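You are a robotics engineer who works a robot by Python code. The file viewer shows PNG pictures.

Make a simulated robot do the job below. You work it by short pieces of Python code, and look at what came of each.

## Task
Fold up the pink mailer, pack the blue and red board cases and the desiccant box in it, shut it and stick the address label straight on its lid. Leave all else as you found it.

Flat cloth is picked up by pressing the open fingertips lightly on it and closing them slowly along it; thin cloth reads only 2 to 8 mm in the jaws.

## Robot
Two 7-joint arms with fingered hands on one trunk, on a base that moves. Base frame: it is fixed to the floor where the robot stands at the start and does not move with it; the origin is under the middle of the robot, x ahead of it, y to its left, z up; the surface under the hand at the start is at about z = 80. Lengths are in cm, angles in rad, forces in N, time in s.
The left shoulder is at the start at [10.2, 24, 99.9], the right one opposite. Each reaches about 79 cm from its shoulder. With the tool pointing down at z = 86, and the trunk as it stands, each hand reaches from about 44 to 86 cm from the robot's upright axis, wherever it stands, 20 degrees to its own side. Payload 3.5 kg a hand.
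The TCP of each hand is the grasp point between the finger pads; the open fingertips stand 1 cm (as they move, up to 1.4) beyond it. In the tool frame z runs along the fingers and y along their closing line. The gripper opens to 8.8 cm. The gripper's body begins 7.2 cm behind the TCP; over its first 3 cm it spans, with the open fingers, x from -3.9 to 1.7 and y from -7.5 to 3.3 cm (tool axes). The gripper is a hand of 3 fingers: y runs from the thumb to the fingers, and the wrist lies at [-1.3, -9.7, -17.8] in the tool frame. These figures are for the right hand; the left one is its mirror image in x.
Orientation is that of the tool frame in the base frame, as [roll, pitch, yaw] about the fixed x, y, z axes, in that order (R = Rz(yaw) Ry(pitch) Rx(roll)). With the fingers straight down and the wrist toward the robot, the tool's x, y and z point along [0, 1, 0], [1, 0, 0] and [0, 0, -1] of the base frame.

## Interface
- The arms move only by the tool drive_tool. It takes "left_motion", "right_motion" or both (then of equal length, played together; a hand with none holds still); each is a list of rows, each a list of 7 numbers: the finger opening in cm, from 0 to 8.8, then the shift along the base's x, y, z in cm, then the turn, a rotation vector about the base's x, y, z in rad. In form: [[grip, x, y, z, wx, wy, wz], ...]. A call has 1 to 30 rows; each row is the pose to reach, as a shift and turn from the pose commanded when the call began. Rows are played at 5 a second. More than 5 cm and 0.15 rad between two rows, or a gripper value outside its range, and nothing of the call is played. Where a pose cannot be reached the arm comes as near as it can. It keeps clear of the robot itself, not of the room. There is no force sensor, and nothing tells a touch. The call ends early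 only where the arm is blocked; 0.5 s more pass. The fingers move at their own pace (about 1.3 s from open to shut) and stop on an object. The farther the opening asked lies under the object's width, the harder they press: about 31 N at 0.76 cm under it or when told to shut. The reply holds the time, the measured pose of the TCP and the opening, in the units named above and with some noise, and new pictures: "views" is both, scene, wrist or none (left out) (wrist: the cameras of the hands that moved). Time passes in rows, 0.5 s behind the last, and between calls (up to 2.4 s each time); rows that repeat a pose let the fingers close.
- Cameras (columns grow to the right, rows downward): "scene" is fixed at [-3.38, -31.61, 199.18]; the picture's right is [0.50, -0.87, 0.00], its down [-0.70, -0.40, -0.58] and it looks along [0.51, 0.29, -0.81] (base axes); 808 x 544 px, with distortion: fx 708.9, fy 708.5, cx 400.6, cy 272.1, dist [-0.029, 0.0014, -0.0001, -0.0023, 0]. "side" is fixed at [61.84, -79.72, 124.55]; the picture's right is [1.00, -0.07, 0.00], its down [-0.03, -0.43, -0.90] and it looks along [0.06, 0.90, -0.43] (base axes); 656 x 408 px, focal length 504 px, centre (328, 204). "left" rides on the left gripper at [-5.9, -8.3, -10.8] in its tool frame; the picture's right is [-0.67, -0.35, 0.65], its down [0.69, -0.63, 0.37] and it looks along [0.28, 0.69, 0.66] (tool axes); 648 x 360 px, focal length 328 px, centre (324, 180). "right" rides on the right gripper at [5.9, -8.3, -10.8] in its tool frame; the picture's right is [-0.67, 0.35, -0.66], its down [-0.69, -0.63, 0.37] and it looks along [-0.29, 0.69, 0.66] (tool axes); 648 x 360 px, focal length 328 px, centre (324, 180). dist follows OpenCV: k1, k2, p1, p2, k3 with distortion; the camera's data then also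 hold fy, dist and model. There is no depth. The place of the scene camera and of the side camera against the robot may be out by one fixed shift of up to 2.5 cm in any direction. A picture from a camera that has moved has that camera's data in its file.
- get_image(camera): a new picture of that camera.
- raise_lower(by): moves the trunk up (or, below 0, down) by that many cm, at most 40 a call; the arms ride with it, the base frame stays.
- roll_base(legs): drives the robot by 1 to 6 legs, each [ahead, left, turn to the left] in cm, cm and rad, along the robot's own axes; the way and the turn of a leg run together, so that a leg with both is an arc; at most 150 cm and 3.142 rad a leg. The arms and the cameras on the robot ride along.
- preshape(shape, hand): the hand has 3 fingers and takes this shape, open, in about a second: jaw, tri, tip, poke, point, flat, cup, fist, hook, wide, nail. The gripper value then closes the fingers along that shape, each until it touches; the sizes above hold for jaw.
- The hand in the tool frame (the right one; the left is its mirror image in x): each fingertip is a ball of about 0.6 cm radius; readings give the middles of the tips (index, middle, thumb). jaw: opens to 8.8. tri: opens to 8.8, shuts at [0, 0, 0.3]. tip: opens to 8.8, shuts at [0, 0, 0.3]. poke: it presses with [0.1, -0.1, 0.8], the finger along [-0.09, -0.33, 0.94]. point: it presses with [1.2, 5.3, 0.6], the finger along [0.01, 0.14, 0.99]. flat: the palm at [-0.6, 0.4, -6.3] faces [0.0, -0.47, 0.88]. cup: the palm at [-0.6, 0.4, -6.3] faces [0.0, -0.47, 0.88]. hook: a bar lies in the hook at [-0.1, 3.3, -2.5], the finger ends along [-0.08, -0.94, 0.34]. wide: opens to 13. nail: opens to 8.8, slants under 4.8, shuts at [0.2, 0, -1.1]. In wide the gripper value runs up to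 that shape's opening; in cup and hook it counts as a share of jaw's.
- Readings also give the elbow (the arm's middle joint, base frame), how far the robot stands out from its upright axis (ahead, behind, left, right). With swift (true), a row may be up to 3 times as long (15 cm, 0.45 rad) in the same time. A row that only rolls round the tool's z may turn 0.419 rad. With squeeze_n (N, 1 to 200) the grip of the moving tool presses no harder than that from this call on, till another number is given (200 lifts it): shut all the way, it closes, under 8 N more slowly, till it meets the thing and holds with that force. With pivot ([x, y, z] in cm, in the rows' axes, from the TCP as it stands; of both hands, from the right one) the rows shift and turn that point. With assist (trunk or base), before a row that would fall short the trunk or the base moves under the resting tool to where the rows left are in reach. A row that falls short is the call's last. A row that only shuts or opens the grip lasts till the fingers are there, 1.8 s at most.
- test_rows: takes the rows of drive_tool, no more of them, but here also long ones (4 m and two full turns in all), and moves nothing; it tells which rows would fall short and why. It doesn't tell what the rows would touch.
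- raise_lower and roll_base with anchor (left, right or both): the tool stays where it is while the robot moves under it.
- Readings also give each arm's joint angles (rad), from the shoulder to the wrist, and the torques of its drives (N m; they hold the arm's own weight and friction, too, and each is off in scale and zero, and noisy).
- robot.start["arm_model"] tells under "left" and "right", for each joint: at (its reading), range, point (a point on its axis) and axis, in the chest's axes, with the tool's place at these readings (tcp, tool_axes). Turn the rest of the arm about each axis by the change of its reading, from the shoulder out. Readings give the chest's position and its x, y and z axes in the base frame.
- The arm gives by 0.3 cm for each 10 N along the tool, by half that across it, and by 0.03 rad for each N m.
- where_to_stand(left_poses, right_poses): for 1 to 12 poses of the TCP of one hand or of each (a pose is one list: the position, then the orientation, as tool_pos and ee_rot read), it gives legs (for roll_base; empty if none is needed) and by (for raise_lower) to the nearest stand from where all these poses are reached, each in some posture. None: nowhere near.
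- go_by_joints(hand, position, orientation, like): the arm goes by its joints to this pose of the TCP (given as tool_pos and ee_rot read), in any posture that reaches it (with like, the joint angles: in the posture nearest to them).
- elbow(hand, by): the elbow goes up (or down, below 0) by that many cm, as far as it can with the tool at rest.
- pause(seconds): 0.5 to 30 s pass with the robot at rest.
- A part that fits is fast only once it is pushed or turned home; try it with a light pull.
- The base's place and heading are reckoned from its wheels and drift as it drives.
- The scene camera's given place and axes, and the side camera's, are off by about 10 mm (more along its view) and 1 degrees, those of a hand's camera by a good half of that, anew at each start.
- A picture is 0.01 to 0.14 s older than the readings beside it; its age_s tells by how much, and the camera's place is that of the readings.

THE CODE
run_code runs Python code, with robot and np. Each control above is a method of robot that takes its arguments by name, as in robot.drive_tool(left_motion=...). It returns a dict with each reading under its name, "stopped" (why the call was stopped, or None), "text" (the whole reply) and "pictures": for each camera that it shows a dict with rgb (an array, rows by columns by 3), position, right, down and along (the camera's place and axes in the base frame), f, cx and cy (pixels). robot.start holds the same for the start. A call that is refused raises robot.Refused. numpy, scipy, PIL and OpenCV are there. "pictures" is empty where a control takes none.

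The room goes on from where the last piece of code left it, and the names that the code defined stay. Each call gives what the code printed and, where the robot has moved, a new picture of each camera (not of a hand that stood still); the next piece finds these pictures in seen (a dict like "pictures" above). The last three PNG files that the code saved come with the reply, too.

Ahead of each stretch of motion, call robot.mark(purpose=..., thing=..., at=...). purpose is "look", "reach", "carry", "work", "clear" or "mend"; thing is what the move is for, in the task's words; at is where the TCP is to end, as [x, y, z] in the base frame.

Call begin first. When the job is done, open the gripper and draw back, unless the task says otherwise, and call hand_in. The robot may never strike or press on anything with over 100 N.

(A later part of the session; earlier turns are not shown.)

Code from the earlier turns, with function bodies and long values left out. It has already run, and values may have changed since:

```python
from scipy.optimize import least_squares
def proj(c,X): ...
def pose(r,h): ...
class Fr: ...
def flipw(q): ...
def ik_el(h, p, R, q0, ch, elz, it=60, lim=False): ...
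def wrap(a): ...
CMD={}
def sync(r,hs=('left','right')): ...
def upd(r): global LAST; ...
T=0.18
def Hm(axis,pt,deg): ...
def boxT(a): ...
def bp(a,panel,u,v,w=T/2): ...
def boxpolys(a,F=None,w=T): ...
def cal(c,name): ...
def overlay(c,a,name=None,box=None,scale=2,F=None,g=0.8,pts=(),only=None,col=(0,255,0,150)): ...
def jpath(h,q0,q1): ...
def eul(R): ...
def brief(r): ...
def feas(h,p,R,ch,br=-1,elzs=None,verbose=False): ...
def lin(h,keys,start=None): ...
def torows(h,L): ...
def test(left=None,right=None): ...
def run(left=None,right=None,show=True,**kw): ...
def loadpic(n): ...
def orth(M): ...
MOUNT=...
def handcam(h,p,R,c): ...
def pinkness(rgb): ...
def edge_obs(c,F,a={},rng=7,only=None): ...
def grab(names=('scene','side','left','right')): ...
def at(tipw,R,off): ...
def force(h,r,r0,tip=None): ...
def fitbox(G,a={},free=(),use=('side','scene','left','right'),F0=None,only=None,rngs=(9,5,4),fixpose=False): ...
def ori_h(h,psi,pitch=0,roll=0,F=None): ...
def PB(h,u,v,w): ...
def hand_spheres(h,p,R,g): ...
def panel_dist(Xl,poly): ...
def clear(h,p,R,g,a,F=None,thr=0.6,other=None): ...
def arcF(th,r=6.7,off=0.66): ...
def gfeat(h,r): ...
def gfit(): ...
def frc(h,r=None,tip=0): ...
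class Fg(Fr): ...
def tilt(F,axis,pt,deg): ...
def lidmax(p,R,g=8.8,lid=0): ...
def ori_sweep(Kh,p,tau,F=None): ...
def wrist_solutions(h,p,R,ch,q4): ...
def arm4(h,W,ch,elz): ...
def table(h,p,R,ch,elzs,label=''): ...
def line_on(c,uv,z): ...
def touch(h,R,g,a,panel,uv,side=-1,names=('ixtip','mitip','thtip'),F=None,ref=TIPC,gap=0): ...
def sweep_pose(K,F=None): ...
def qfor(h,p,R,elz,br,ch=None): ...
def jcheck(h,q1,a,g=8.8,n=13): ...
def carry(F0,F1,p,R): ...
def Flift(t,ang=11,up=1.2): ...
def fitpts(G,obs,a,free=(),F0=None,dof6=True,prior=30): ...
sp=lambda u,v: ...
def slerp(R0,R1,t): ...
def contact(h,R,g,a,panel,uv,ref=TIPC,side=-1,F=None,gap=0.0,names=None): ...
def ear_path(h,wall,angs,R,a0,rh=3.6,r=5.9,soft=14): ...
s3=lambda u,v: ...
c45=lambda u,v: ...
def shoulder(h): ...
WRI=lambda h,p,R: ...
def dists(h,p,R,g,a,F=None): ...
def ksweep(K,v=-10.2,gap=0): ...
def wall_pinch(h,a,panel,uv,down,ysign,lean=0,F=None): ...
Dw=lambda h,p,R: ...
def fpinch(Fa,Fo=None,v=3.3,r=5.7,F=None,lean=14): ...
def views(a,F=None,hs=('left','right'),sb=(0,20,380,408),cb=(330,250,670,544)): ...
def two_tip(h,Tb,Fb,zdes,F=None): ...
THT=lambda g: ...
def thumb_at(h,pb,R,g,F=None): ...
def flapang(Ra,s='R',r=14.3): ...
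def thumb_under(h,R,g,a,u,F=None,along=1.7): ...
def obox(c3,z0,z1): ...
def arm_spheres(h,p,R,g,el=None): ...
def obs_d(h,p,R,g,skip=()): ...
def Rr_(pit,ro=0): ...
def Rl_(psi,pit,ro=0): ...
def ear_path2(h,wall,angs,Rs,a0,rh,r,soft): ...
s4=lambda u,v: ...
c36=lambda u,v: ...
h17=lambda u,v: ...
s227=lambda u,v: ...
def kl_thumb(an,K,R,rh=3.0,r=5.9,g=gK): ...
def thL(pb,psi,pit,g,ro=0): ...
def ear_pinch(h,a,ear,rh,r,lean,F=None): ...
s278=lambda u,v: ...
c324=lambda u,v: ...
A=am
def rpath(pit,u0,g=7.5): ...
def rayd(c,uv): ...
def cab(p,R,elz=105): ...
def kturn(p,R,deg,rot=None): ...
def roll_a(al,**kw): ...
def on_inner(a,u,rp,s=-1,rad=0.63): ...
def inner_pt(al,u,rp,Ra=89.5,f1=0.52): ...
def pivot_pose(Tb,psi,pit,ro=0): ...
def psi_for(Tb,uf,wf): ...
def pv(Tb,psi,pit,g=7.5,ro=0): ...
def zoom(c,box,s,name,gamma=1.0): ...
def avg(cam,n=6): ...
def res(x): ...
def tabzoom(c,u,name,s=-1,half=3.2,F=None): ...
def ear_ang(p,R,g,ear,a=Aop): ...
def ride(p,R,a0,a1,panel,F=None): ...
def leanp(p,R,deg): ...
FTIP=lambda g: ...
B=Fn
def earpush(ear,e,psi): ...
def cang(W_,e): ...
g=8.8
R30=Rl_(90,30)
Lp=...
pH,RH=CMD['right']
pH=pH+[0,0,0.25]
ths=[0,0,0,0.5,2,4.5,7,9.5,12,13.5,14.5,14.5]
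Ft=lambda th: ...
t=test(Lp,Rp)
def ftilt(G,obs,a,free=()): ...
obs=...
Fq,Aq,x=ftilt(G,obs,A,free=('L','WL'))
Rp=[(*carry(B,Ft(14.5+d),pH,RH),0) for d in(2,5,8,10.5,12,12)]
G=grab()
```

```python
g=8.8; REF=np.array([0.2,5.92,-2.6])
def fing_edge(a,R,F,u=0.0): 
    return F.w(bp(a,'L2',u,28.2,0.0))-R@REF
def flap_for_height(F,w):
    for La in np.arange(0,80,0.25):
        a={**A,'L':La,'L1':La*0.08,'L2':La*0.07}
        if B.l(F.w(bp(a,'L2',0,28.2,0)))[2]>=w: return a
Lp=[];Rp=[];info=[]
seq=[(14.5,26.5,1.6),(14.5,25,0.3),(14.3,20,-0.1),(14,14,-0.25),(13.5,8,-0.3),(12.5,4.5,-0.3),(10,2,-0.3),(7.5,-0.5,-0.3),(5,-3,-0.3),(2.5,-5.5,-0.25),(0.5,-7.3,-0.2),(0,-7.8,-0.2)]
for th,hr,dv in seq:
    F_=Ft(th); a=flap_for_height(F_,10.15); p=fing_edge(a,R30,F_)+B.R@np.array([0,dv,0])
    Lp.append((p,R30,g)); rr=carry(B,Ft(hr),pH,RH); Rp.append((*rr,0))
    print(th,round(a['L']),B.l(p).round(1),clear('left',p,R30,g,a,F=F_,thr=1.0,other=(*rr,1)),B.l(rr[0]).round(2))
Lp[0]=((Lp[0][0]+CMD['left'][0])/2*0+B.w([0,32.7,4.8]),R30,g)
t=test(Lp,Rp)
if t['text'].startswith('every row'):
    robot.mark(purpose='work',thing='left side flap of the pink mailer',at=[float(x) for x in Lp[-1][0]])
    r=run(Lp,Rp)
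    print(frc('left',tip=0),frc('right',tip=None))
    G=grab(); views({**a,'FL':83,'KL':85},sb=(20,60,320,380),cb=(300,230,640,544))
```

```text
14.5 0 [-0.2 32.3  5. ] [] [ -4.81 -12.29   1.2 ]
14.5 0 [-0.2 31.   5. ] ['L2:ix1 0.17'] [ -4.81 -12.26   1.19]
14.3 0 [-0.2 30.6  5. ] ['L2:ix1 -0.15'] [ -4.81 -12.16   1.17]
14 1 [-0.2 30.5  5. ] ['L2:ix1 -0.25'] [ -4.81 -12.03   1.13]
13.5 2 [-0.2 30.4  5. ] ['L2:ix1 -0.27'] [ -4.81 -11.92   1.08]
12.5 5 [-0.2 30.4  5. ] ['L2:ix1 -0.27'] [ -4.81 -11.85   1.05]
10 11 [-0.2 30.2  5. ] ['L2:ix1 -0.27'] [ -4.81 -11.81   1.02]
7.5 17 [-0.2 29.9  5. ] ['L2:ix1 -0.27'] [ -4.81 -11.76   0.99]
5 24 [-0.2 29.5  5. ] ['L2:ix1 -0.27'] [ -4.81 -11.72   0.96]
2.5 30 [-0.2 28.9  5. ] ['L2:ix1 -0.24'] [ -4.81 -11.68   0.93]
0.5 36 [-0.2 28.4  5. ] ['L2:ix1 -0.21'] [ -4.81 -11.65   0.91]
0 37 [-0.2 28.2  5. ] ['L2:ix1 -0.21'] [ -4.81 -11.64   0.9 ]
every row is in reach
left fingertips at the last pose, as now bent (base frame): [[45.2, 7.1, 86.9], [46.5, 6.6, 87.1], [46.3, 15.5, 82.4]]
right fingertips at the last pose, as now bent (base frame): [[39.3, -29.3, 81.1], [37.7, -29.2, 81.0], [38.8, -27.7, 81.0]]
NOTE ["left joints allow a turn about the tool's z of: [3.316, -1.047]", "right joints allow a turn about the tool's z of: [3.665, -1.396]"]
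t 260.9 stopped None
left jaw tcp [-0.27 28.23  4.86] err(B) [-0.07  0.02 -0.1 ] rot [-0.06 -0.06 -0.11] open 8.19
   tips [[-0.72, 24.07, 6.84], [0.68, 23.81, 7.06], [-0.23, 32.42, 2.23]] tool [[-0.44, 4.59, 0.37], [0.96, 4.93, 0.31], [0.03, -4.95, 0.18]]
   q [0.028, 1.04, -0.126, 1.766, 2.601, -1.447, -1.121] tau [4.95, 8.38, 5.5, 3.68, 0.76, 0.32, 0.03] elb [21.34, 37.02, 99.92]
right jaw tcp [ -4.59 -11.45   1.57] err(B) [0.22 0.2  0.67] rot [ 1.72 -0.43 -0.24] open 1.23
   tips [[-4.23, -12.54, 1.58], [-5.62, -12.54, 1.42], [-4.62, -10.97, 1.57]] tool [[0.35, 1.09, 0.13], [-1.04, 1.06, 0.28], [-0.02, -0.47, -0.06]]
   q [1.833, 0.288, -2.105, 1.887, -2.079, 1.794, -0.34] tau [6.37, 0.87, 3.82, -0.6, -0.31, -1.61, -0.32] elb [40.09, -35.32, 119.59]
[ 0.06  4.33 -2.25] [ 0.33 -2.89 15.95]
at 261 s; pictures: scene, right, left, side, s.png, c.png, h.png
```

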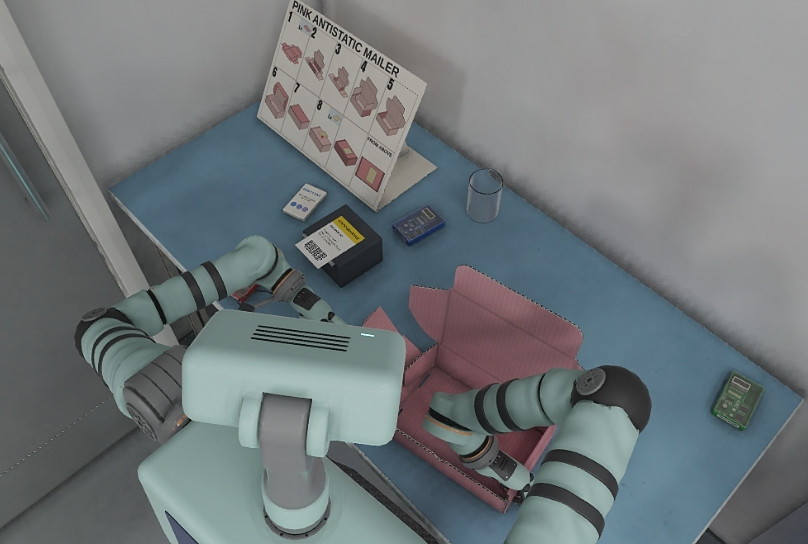

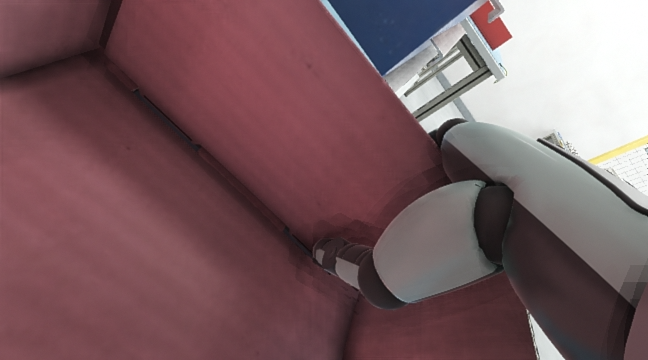

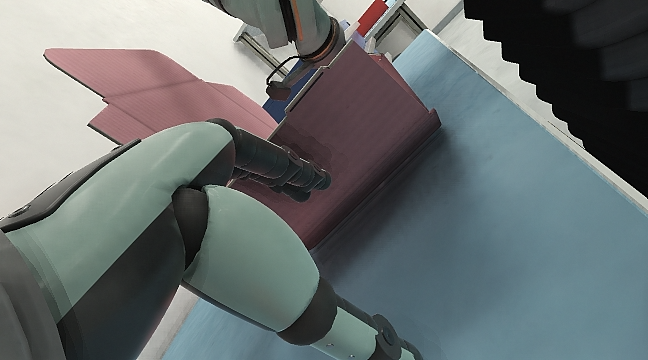

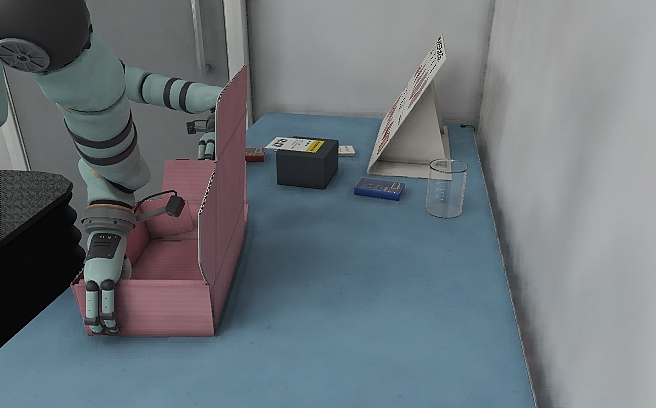

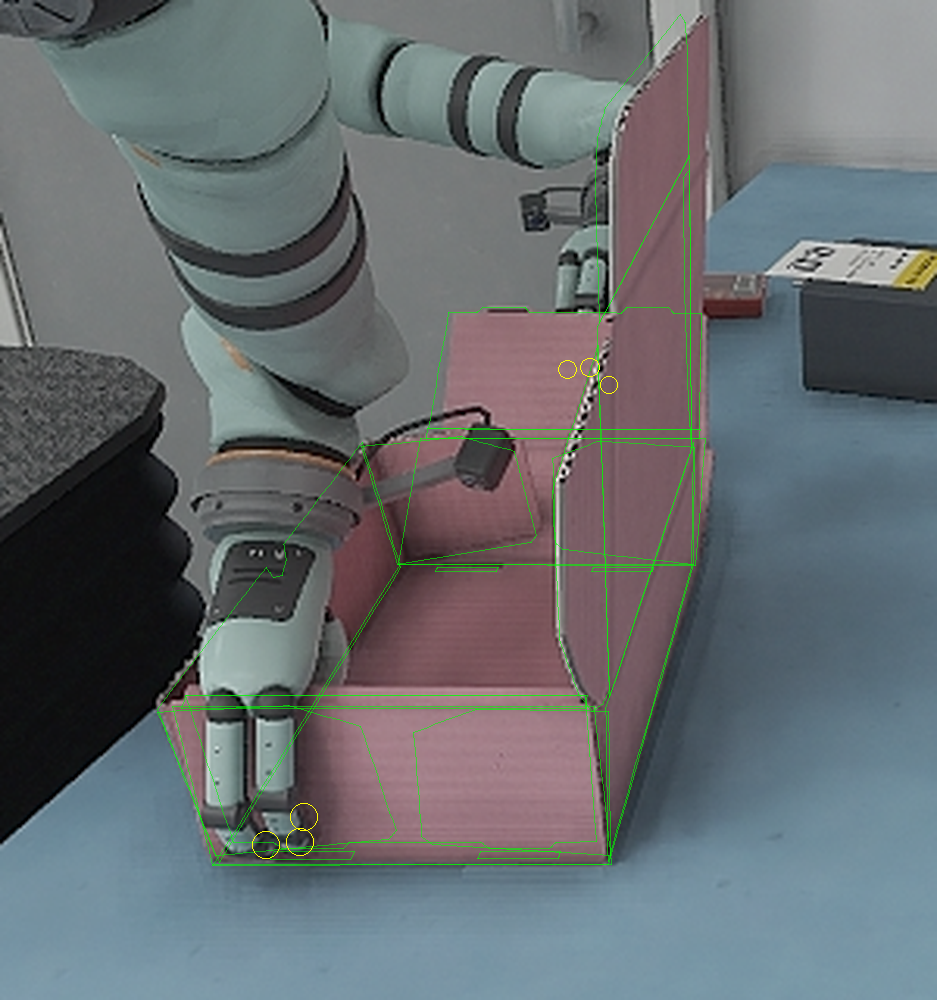

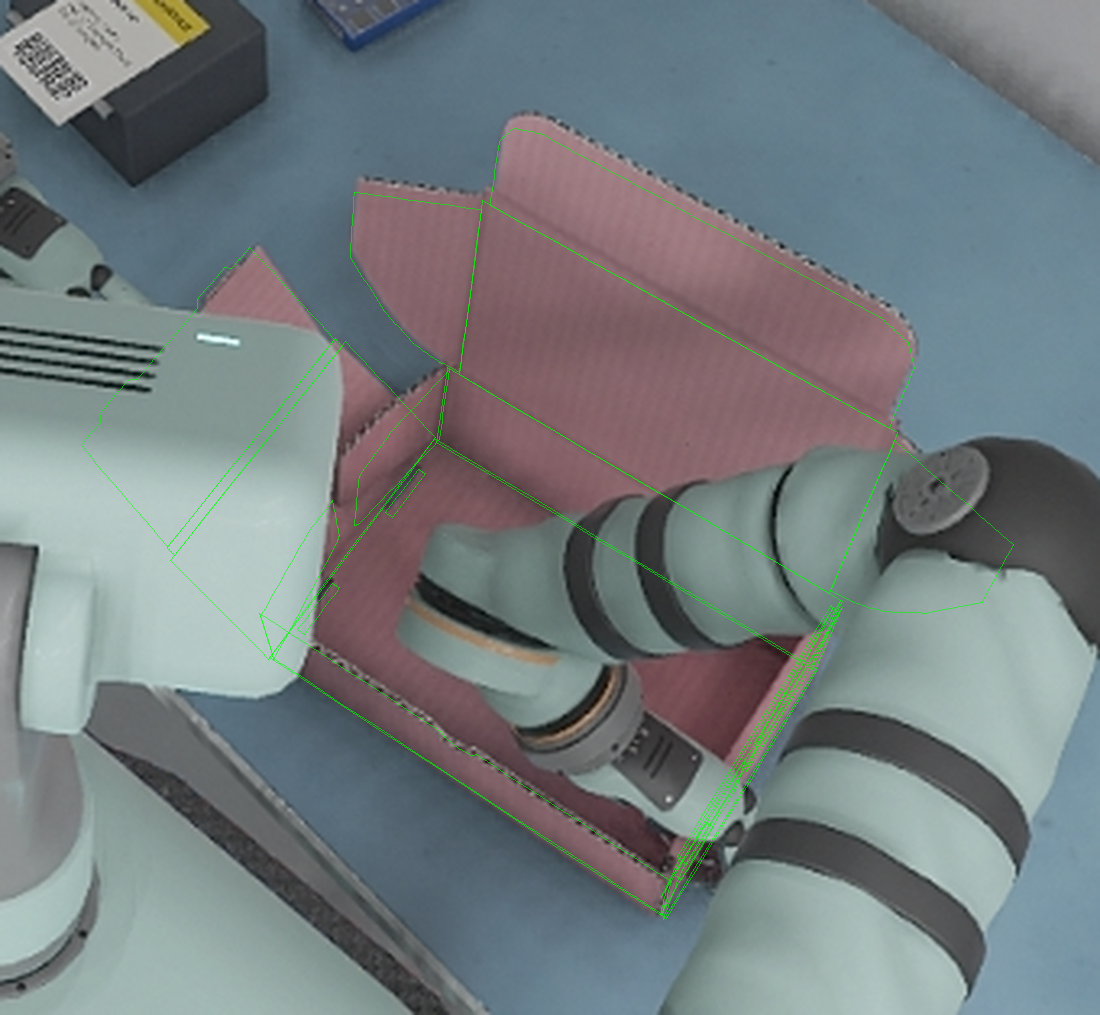

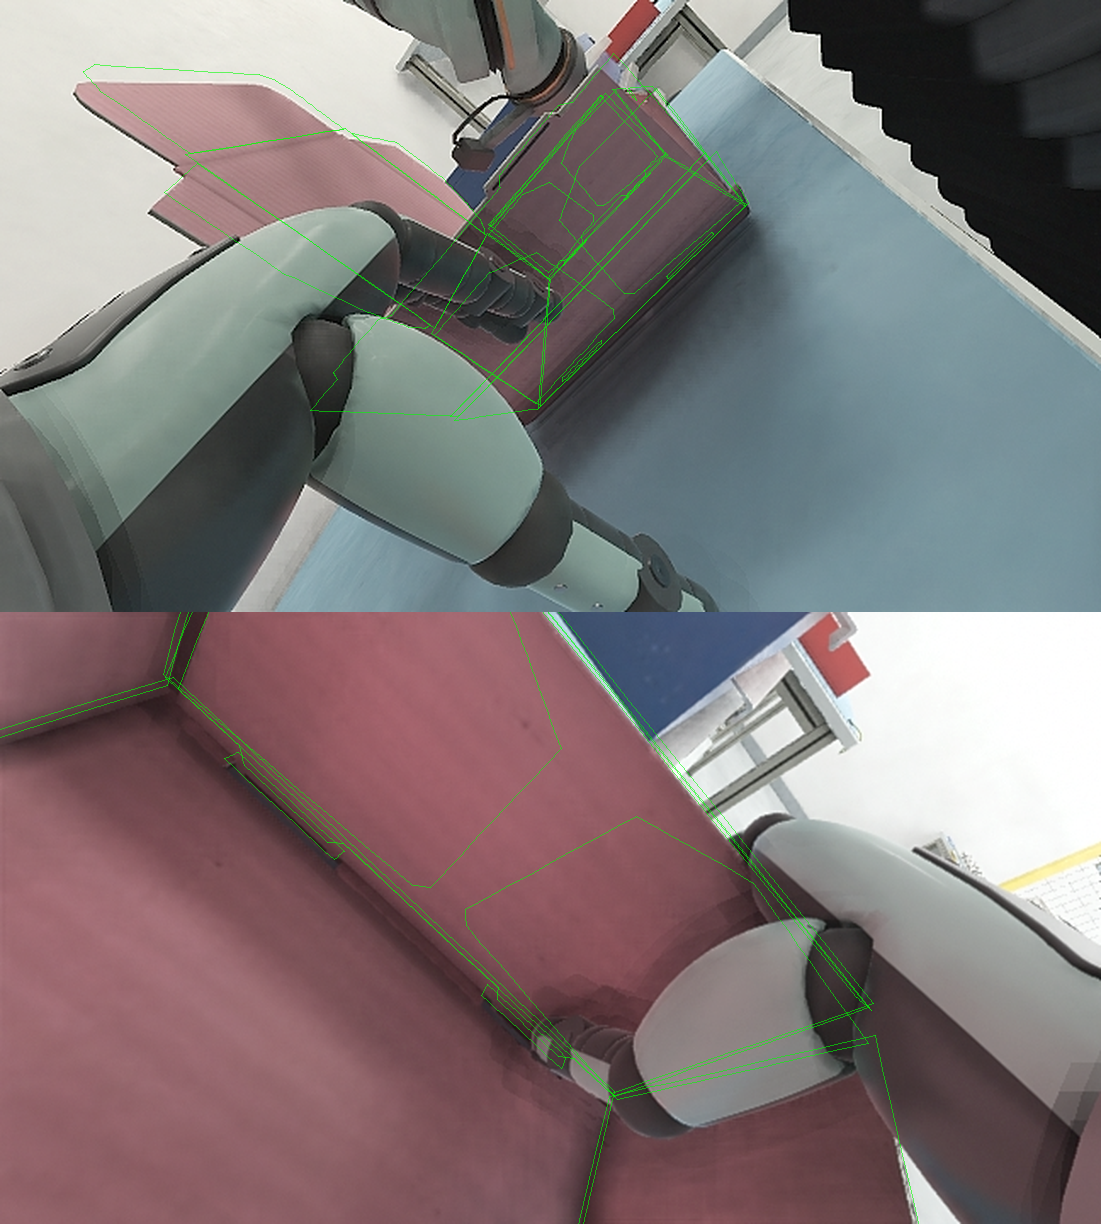

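```python
S_=lambda x,y:(20+x*0.32,60+y*0.32); C_=lambda x,y:(300+x/3.235,230+y/3.235); H_=lambda x,y:(x/1.7,y/1.7)
obs=[('left','L',(-8.15,20.15),H_(746,209)),('left','L2',(-7.45,28.2),H_(603,64)),('left','L2',(-3,28.55),H_(486,187)),
('side','L2',(-7.45,28.2),S_(449,314)),('side','L',(8.15,20.15),S_(711,452)),('side','FL',(-8.7,19.7),S_(541,524)),('side','FL',(-13.9,19.7),S_(515,450)),('side','R',(8.15,-12.3),S_(609,856)),('side','R',(-8.15,-12.3),S_(217,858)),('side','F',(-15.7,12.05),S_(362,443)),
('scene','L2',(7.45,28.2),C_(257,246)),('scene','KL',(13.9,19.7),C_(345,452)),('scene','KL',(15.5,12.05),C_(446,365)),('scene','WL',(28.35,18.05),C_(358,180)),('scene','lid',(31.4,11.3),C_(486,191))]
Fq,Aq,x=ftilt(G,obs,{**A,'L':26,'L1':12,'L2':12,'K':83.5,'KL':77,'FL':77},free=('L','L1','L2','F','K','FL','KL','lid','WL'))
views(Aq,Fq,sb=(100,130,280,280),cb=(340,280,480,440),hs=('left',))
```

```text
[ 0.04  0.39 -0.7  -0.1  26.28 17.86 13.46 80.79 83.59 81.32 77.15  2.01 10.46] [5.7 0.7 1.7 1.7 1.3 0.9 3.1 1.6 0.7 1.3 1.1 0.6 1.2 0.2 0.6]
at 261 s; pictures: s.png, c.png, h.png
```

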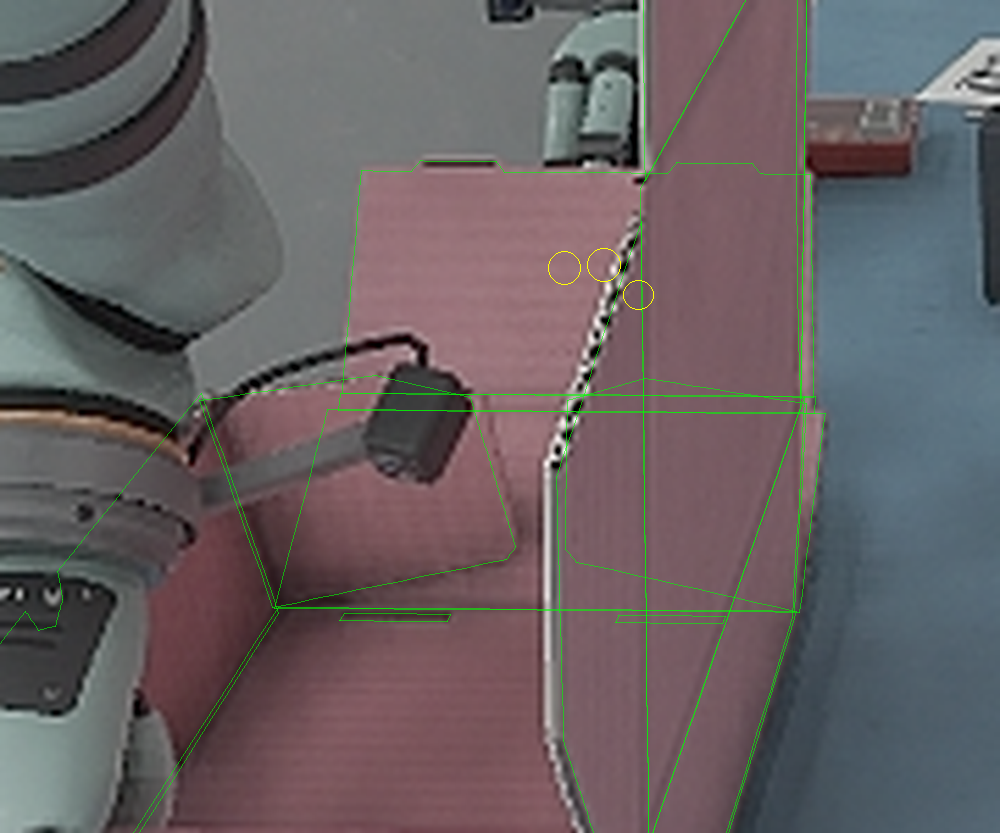

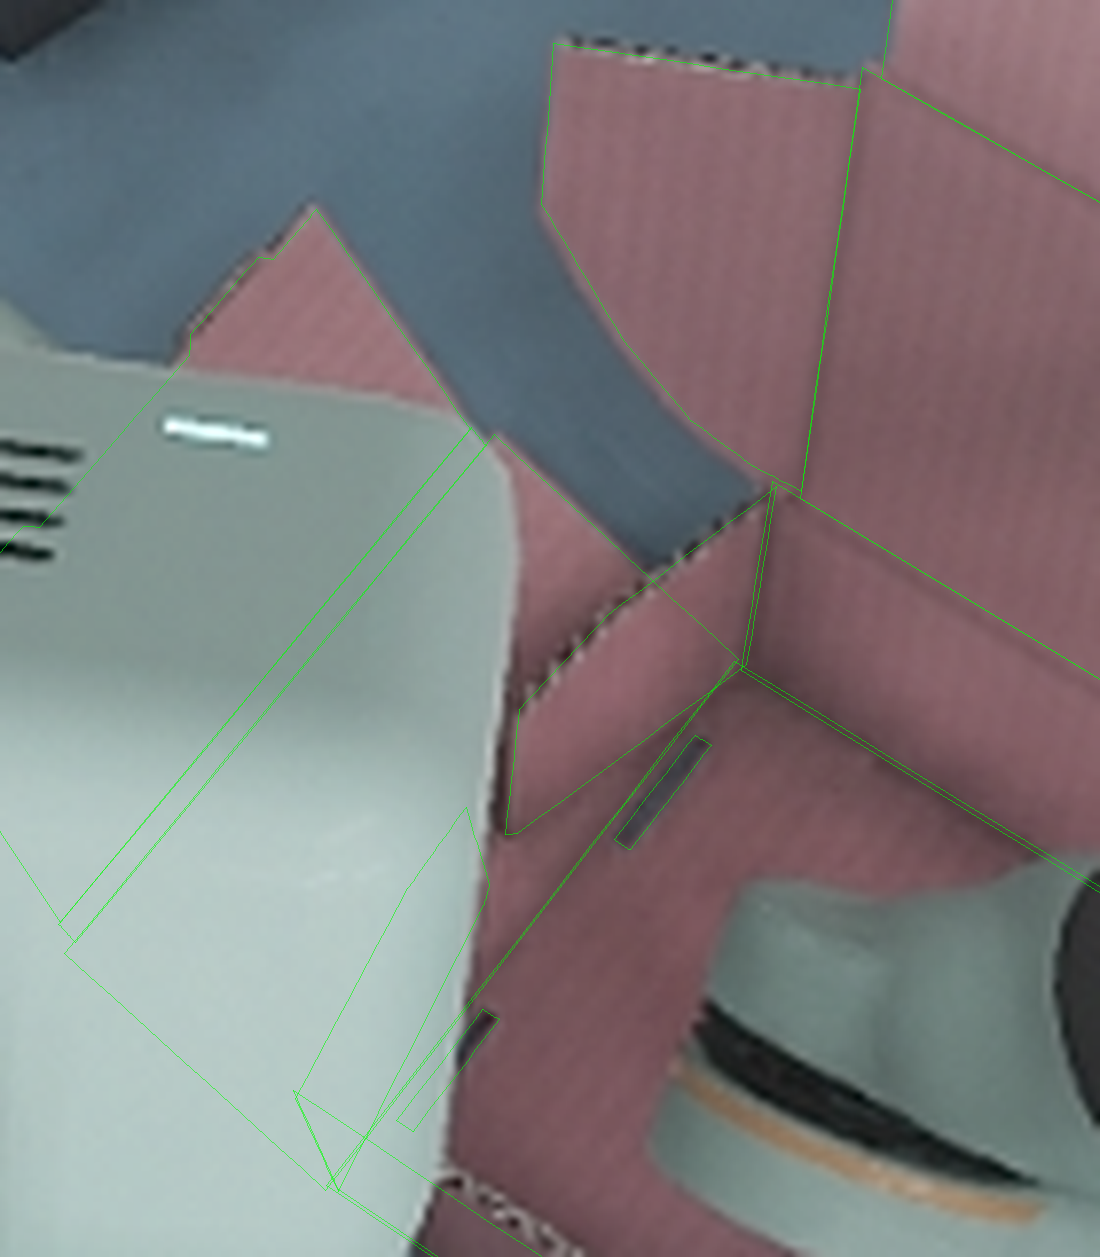

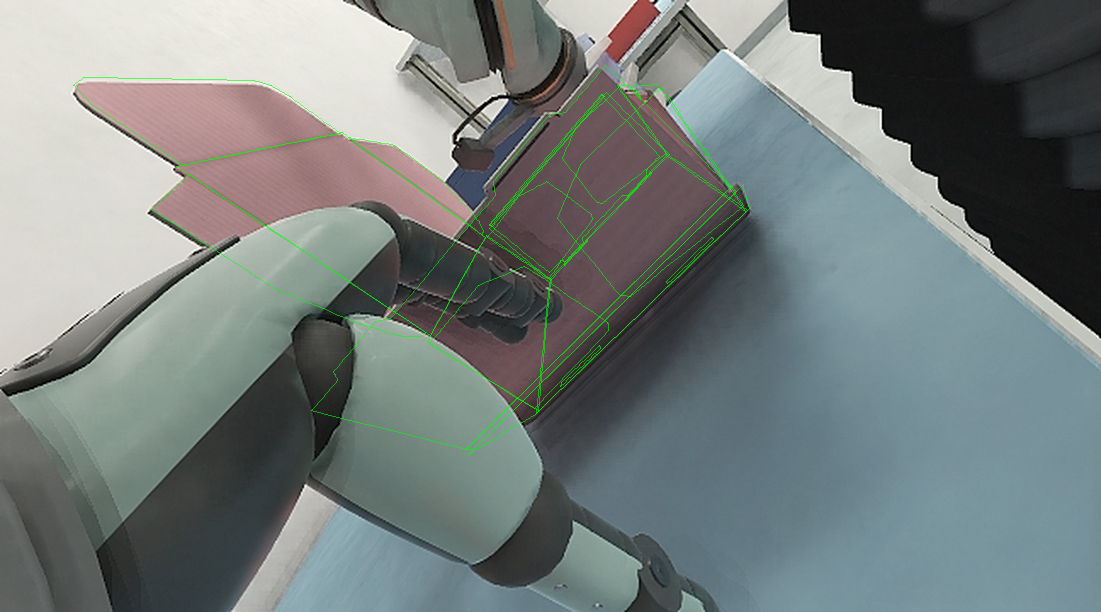

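```python
B=Fr(B.o+B.R@np.array([0.04,0.39,0]),B.yaw-0.4/57.3); A.update({k:Aq[k] for k in('K','lid','WL','L','L1','L2')}); A.update({'F':83,'FL':76,'KL':76})
print(clear('left',*pose(LAST,'left'),8.5,A,thr=1))
FT=np.array([0.2,4.9,0.28]); g=8.8
def la(L_,al,f1=0.52,**kw): 
    return {**A,'L':L_,'L1':al*f1,'L2':al*(1-f1),**kw}
def fing_on(L_,al,rp,pit,u=0.0,psi=90,g=8.8):
    a=la(L_,al); R=Rl_(psi,pit); p,nm=contact('left',R,g,a,'L2',(u,20.75+rp),ref=FTIP(g),side=-1,names=('ix','mi')); return (p,R,g),a,nm
Lp=[]
for L_,al,rp,pit in[(26,36,2.8,25),(26,43,1.4,19),(26.5,49,0.6,15),(30,51,0.6,15),(34,52,0.7,15),(38,52,0.8,15),(43,52,0.9,15)]:
    ps,a,nm=fing_on(L_,al,rp,pit); Lp.append(ps); print(L_,al,nm,B.l(ps[0]).round(1),B.l(ps[0]+ps[1]@FT).round(1),clear('left',*ps,a,thr=1.0),Dw('left',*ps[:2]))
Rp=[(CMD['right'][0]+[0,0,0.15],CMD['right'][1],0)]
t=test(Lp,Rp)
if t['text'].startswith('every row'):
    robot.mark(purpose='work',thing='left side flap of the pink mailer',at=[float(x) for x in Lp[-1][0]])
    r=run(Lp,Rp)
    print(frc('left',tip=0),frc('right',tip=None))
    G=grab(); views({**a,'FL':83,'KL':83},sb=(100,130,280,280),cb=(340,280,480,440),hs=('left',))
```

```text
['L2:ix1 0.28']
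26 36 ix2 [-0.2 26.8  4. ] [-0.  22.3  5.8] ['L2:ix2 -0.01'] 41.3
26 43 ix1 [-0.2 26.2  3.5] [ 0.  21.4  4.8] ['L2:ix1 -0.00'] 39.9
26.5 49 ix1 [-0.2 25.8  3.3] [-0.  21.   4.3] ['L1:ixtip 0.67', 'L2:ix1 -0.00'] 39.1
30 51 mi1 [-0.2 25.4  3.9] [ 0.  20.6  4.9] ['L1:ixtip 0.55', 'L2:ix1 -0.02'] 38.6
34 52 ix1 [-0.2 24.9  4.6] [ 0.  20.1  5.6] ['L1:ixtip 0.51', 'L2:ix1 -0.01'] 38.2
38 52 ix1 [-0.2 24.4  5.3] [ 0.  19.6  6.2] ['L1:ixtip 0.51', 'L2:ix1 -0.02'] 37.7
43 52 mi1 [-0.2 23.7  5.9] [ 0.  18.9  6.9] ['L1:ixtip 0.51', 'L2:ix1 -0.02'] 37.2
every row is in reach
left fingertips at the last pose, as now bent (base frame): [[45.0, 2.6, 86.7], [46.4, 2.1, 86.9], [46.3, 11.9, 84.5]]
right fingertips at the last pose, as now bent (base frame): [[38.9, -29.2, 81.2], [37.6, -29.1, 81.0], [38.7, -27.6, 81.1]]
NOTE ["left joints allow a turn about the tool's z of: [3.665, -2.269]", "right joints allow a turn about the tool's z of: [3.665, -1.396]"]
t 262.6 stopped None
left jaw tcp [-0.41 23.74  5.76] err(B) [-0.21  0.04 -0.18] rot [-0.05  0.   -0.17] open 8.17
   tips [[-0.87, 19.2, 6.55], [0.57, 18.97, 6.72], [-0.36, 28.48, 4.3]] tool [[-0.45, 4.59, 0.42], [0.99, 4.86, 0.31], [0.03, -4.95, 0.18]]
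   q [0.169, 1.129, -0.272, 1.997, 2.232, -1.269, -0.803] tau [5.16, 7.78, 6.13, 2.66, 0.7, 0.37, -0.01] elb [24.8, 37.51, 102.35]
right jaw tcp [ -4.52 -11.87   1.58] err(B) [0.25 0.2  0.53] rot [ 1.5  -0.42 -0.35] open 1.22
   tips [[-4.16, -12.96, 1.59], [-5.54, -12.97, 1.43], [-4.55, -11.39, 1.58]] tool [[0.35, 1.09, 0.13], [-1.04, 1.06, 0.28], [-0.02, -0.47, -0.06]]
   q [1.834, 0.284, -2.105, 1.883, -2.079, 1.794, -0.34] tau [8.26, 1.44, 3.98, -1.87, -0.71, -1.27, -0.29] elb [40.07, -35.33, 119.61]
[ 0.32  1.63 -1.69] [-2.   -2.69 12.15]
at 263 s; pictures: scene, left, side, s.png, c.png, h.png
```

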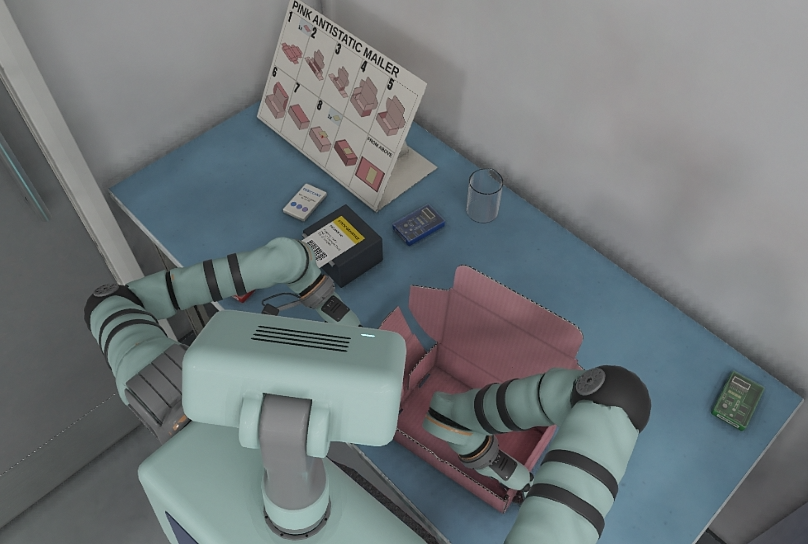

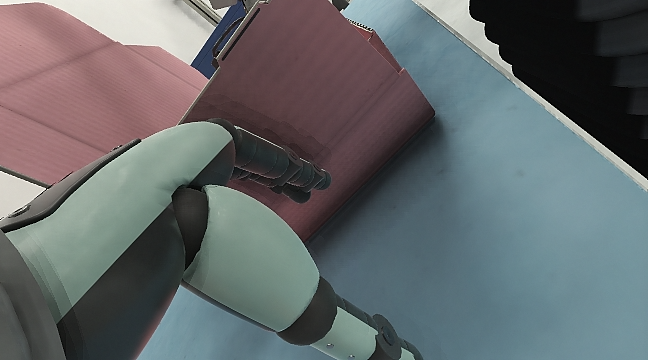

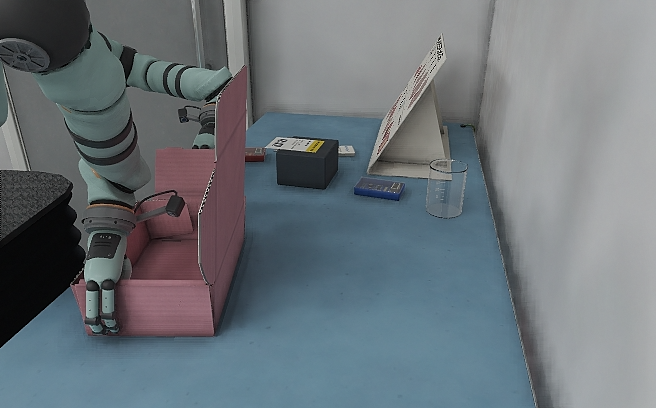

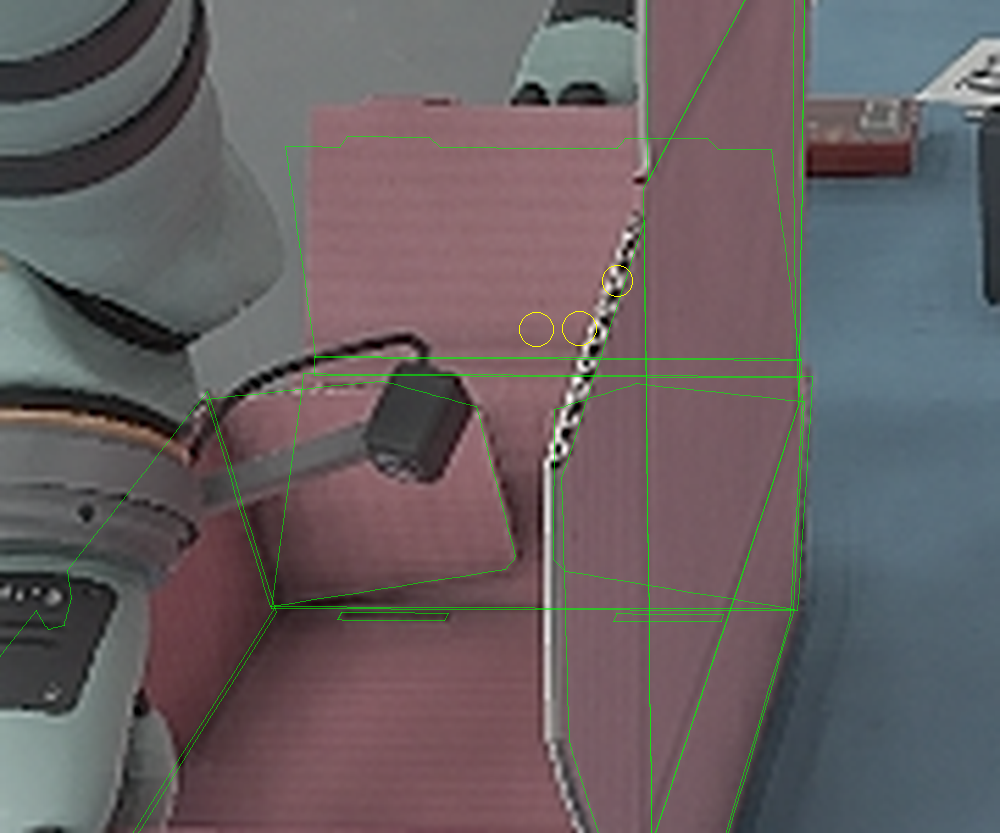

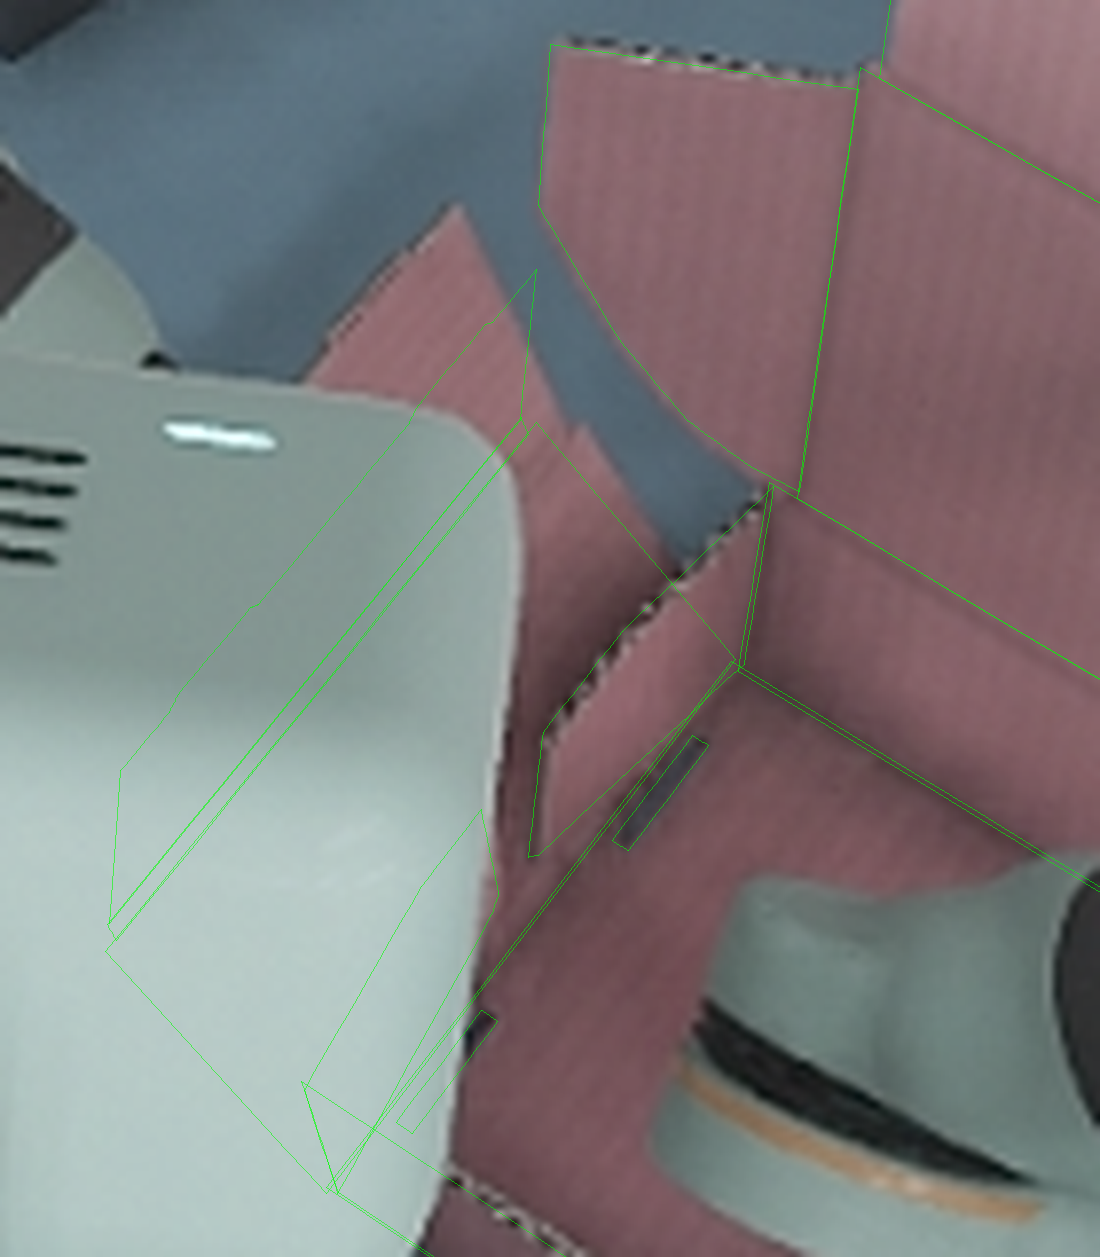

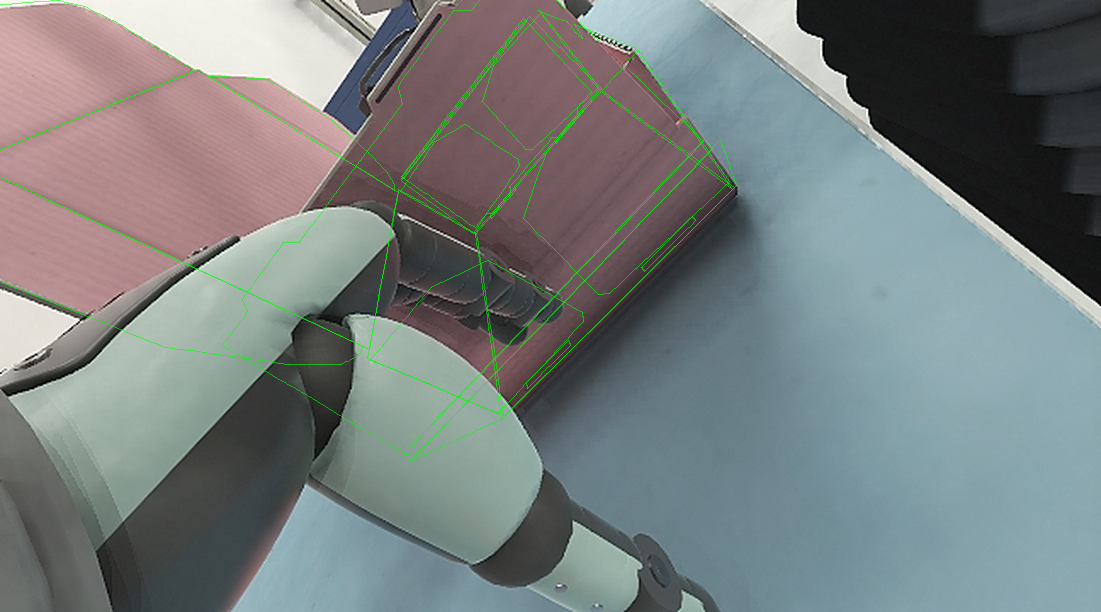

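```python
A.update({'FL':90,'KL':90}); oth=(*pose(LAST,'right'),1.0)
Lp=[]
for L_,al,rp,pit in[(62,11,2.0,15),(70,11,3.2,15),(79,12,4.2,14),(86,15,4.6,12),(89,25,4.7,10),(89.5,38,4.7,8),(90,53,4.7,6),(90,68,4.7,4),(90,83,4.7,2),(90,97,4.7,0),(90,110,4.8,0),(90,121,4.9,0),(90,131,5.0,0),(90,139,5.1,0)]:
    ps,a,nm=fing_on(L_,al,rp,pit); Lp.append(ps); print(L_,al,nm,B.l(ps[0]).round(1),B.l(ps[0]+ps[1]@FT).round(1),clear('left',*ps,a,thr=1.0,other=oth),Dw('left',*ps[:2]))
Rp=[(CMD['right'][0]-[0,0,0.25],CMD['right'][1],0)]
t=test(Lp,Rp)
if t['text'].startswith('every row'):
    robot.mark(purpose='work',thing='left inner wall of the pink mailer',at=[float(x) for x in Lp[-1][0]])
    r=run(Lp,Rp)
    print(frc('left',tip=0),frc('right',tip=None))
    G=grab(); views(a,sb=(60,100,280,300),cb=(340,280,520,460),hs=('left',))
```

```text
62 11 mi1 [-0.2 22.8  8.1] [-0.  18.   9.1] ['L2:ix1 -0.00'] 36.1
70 11 ix1 [-0.2 21.5 10. ] [-0.  16.7 11. ] ['L2:ix1 -0.02'] 35.1
79 12 mi1 [-0.2 19.4 11.7] [ 0.  14.6 12.6] ['L2:ix1 -0.02'] 34.0
86 15 ixtip [-0.2 17.5 12.4] [-0.  12.6 13.1] ['L2:mitip -0.00'] 33.3
89 25 ixtip [-0.2 15.9 12.5] [ 0.  11.  13.1] ['L2:ixtip -0.00'] 32.9
89.5 38 ixtip [-0.2 14.7 12.2] [-0.   9.9 12.6] ['L2:ixtip -0.02'] 32.8
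90 53 ixtip [-0.2 13.6 11.5] [ 0.   8.7 11.8] ['L2:ixtip -0.01'] 32.9
90 68 ixtip [-0.2 12.8 10.7] [ 0.   7.9 10.7] ['L2:ixtip -0.01'] 33.0
90 83 ixtip [-0.2 12.3  9.7] [0.  7.4 9.5] ['L2:ixtip -0.01'] 33.3
90 97 ixtip [-0.2 12.1  8.6] [-0.   7.2  8.3] ['L2:ixtip -0.01'] 33.6
90 110 mitip [-0.2 12.1  7.5] [-0.   7.2  7.2] ['L2:mitip -0.01'] 33.9
90 121 mitip [-0.2 12.2  6.5] [0.  7.3 6.2] ['L2:ixtip -0.02'] 34.2
90 131 ixtip [-0.2 12.5  5.6] [-0.   7.6  5.3] ['L2:ixtip -0.02'] 34.5
90 139 ixtip [-0.2 12.9  5. ] [-0.   8.   4.7] ['L2:ixtip -0.00'] 34.7
every row is in reach
left fingertips at the last pose, as now bent (base frame): [[44.2, -8.2, 84.7], [45.5, -8.8, 84.6], [45.5, 1.3, 84.9]]
right fingertips at the last pose, as now bent (base frame): [[38.9, -29.2, 80.9], [37.6, -29.1, 80.7], [38.7, -27.6, 80.8]]
NOTE ["left joints allow a turn about the tool's z of: [2.793, -1.571]", "right joints allow a turn about the tool's z of: [3.665, -1.396]"]
t 266.6 stopped None
left jaw tcp [-0.24 12.68  4.97] err(B) [-0.04 -0.21  0.01] rot [-0.38  0.17 -0.05] open 8.02
   tips [[-0.72, 7.72, 4.76], [0.67, 7.58, 4.72], [-0.21, 17.63, 4.76]] tool [[-0.47, 4.96, 0.25], [0.92, 5.1, 0.28], [0.03, -4.95, 0.18]]
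   q [0.602, 0.977, -0.714, 2.131, 1.709, -1.292, -0.145] tau [7.22, 6.0, 4.91, 2.04, -0.01, -0.23, 0.05] elb [34.19, 31.57, 101.09]
right jaw tcp [ -4.54 -11.86   1.56] err(B) [0.23 0.21 0.76] rot [ 1.55 -0.42 -0.3 ] open 1.22
   tips [[-4.17, -12.95, 1.57], [-5.56, -12.96, 1.41], [-4.57, -11.39, 1.56]] tool [[0.35, 1.09, 0.13], [-1.04, 1.06, 0.28], [-0.02, -0.47, -0.06]]
   q [1.836, 0.283, -2.105, 1.883, -2.077, 1.798, -0.342] tau [6.02, 0.76, 3.43, -0.61, -0.27, -1.68, -0.37] elb [39.94, -35.07, 120.01]
[-0.02 -1.24  2.46] [ 0.6  -2.42 17.46]
at 267 s; pictures: scene, left, side, s.png, c.png, h.png
```

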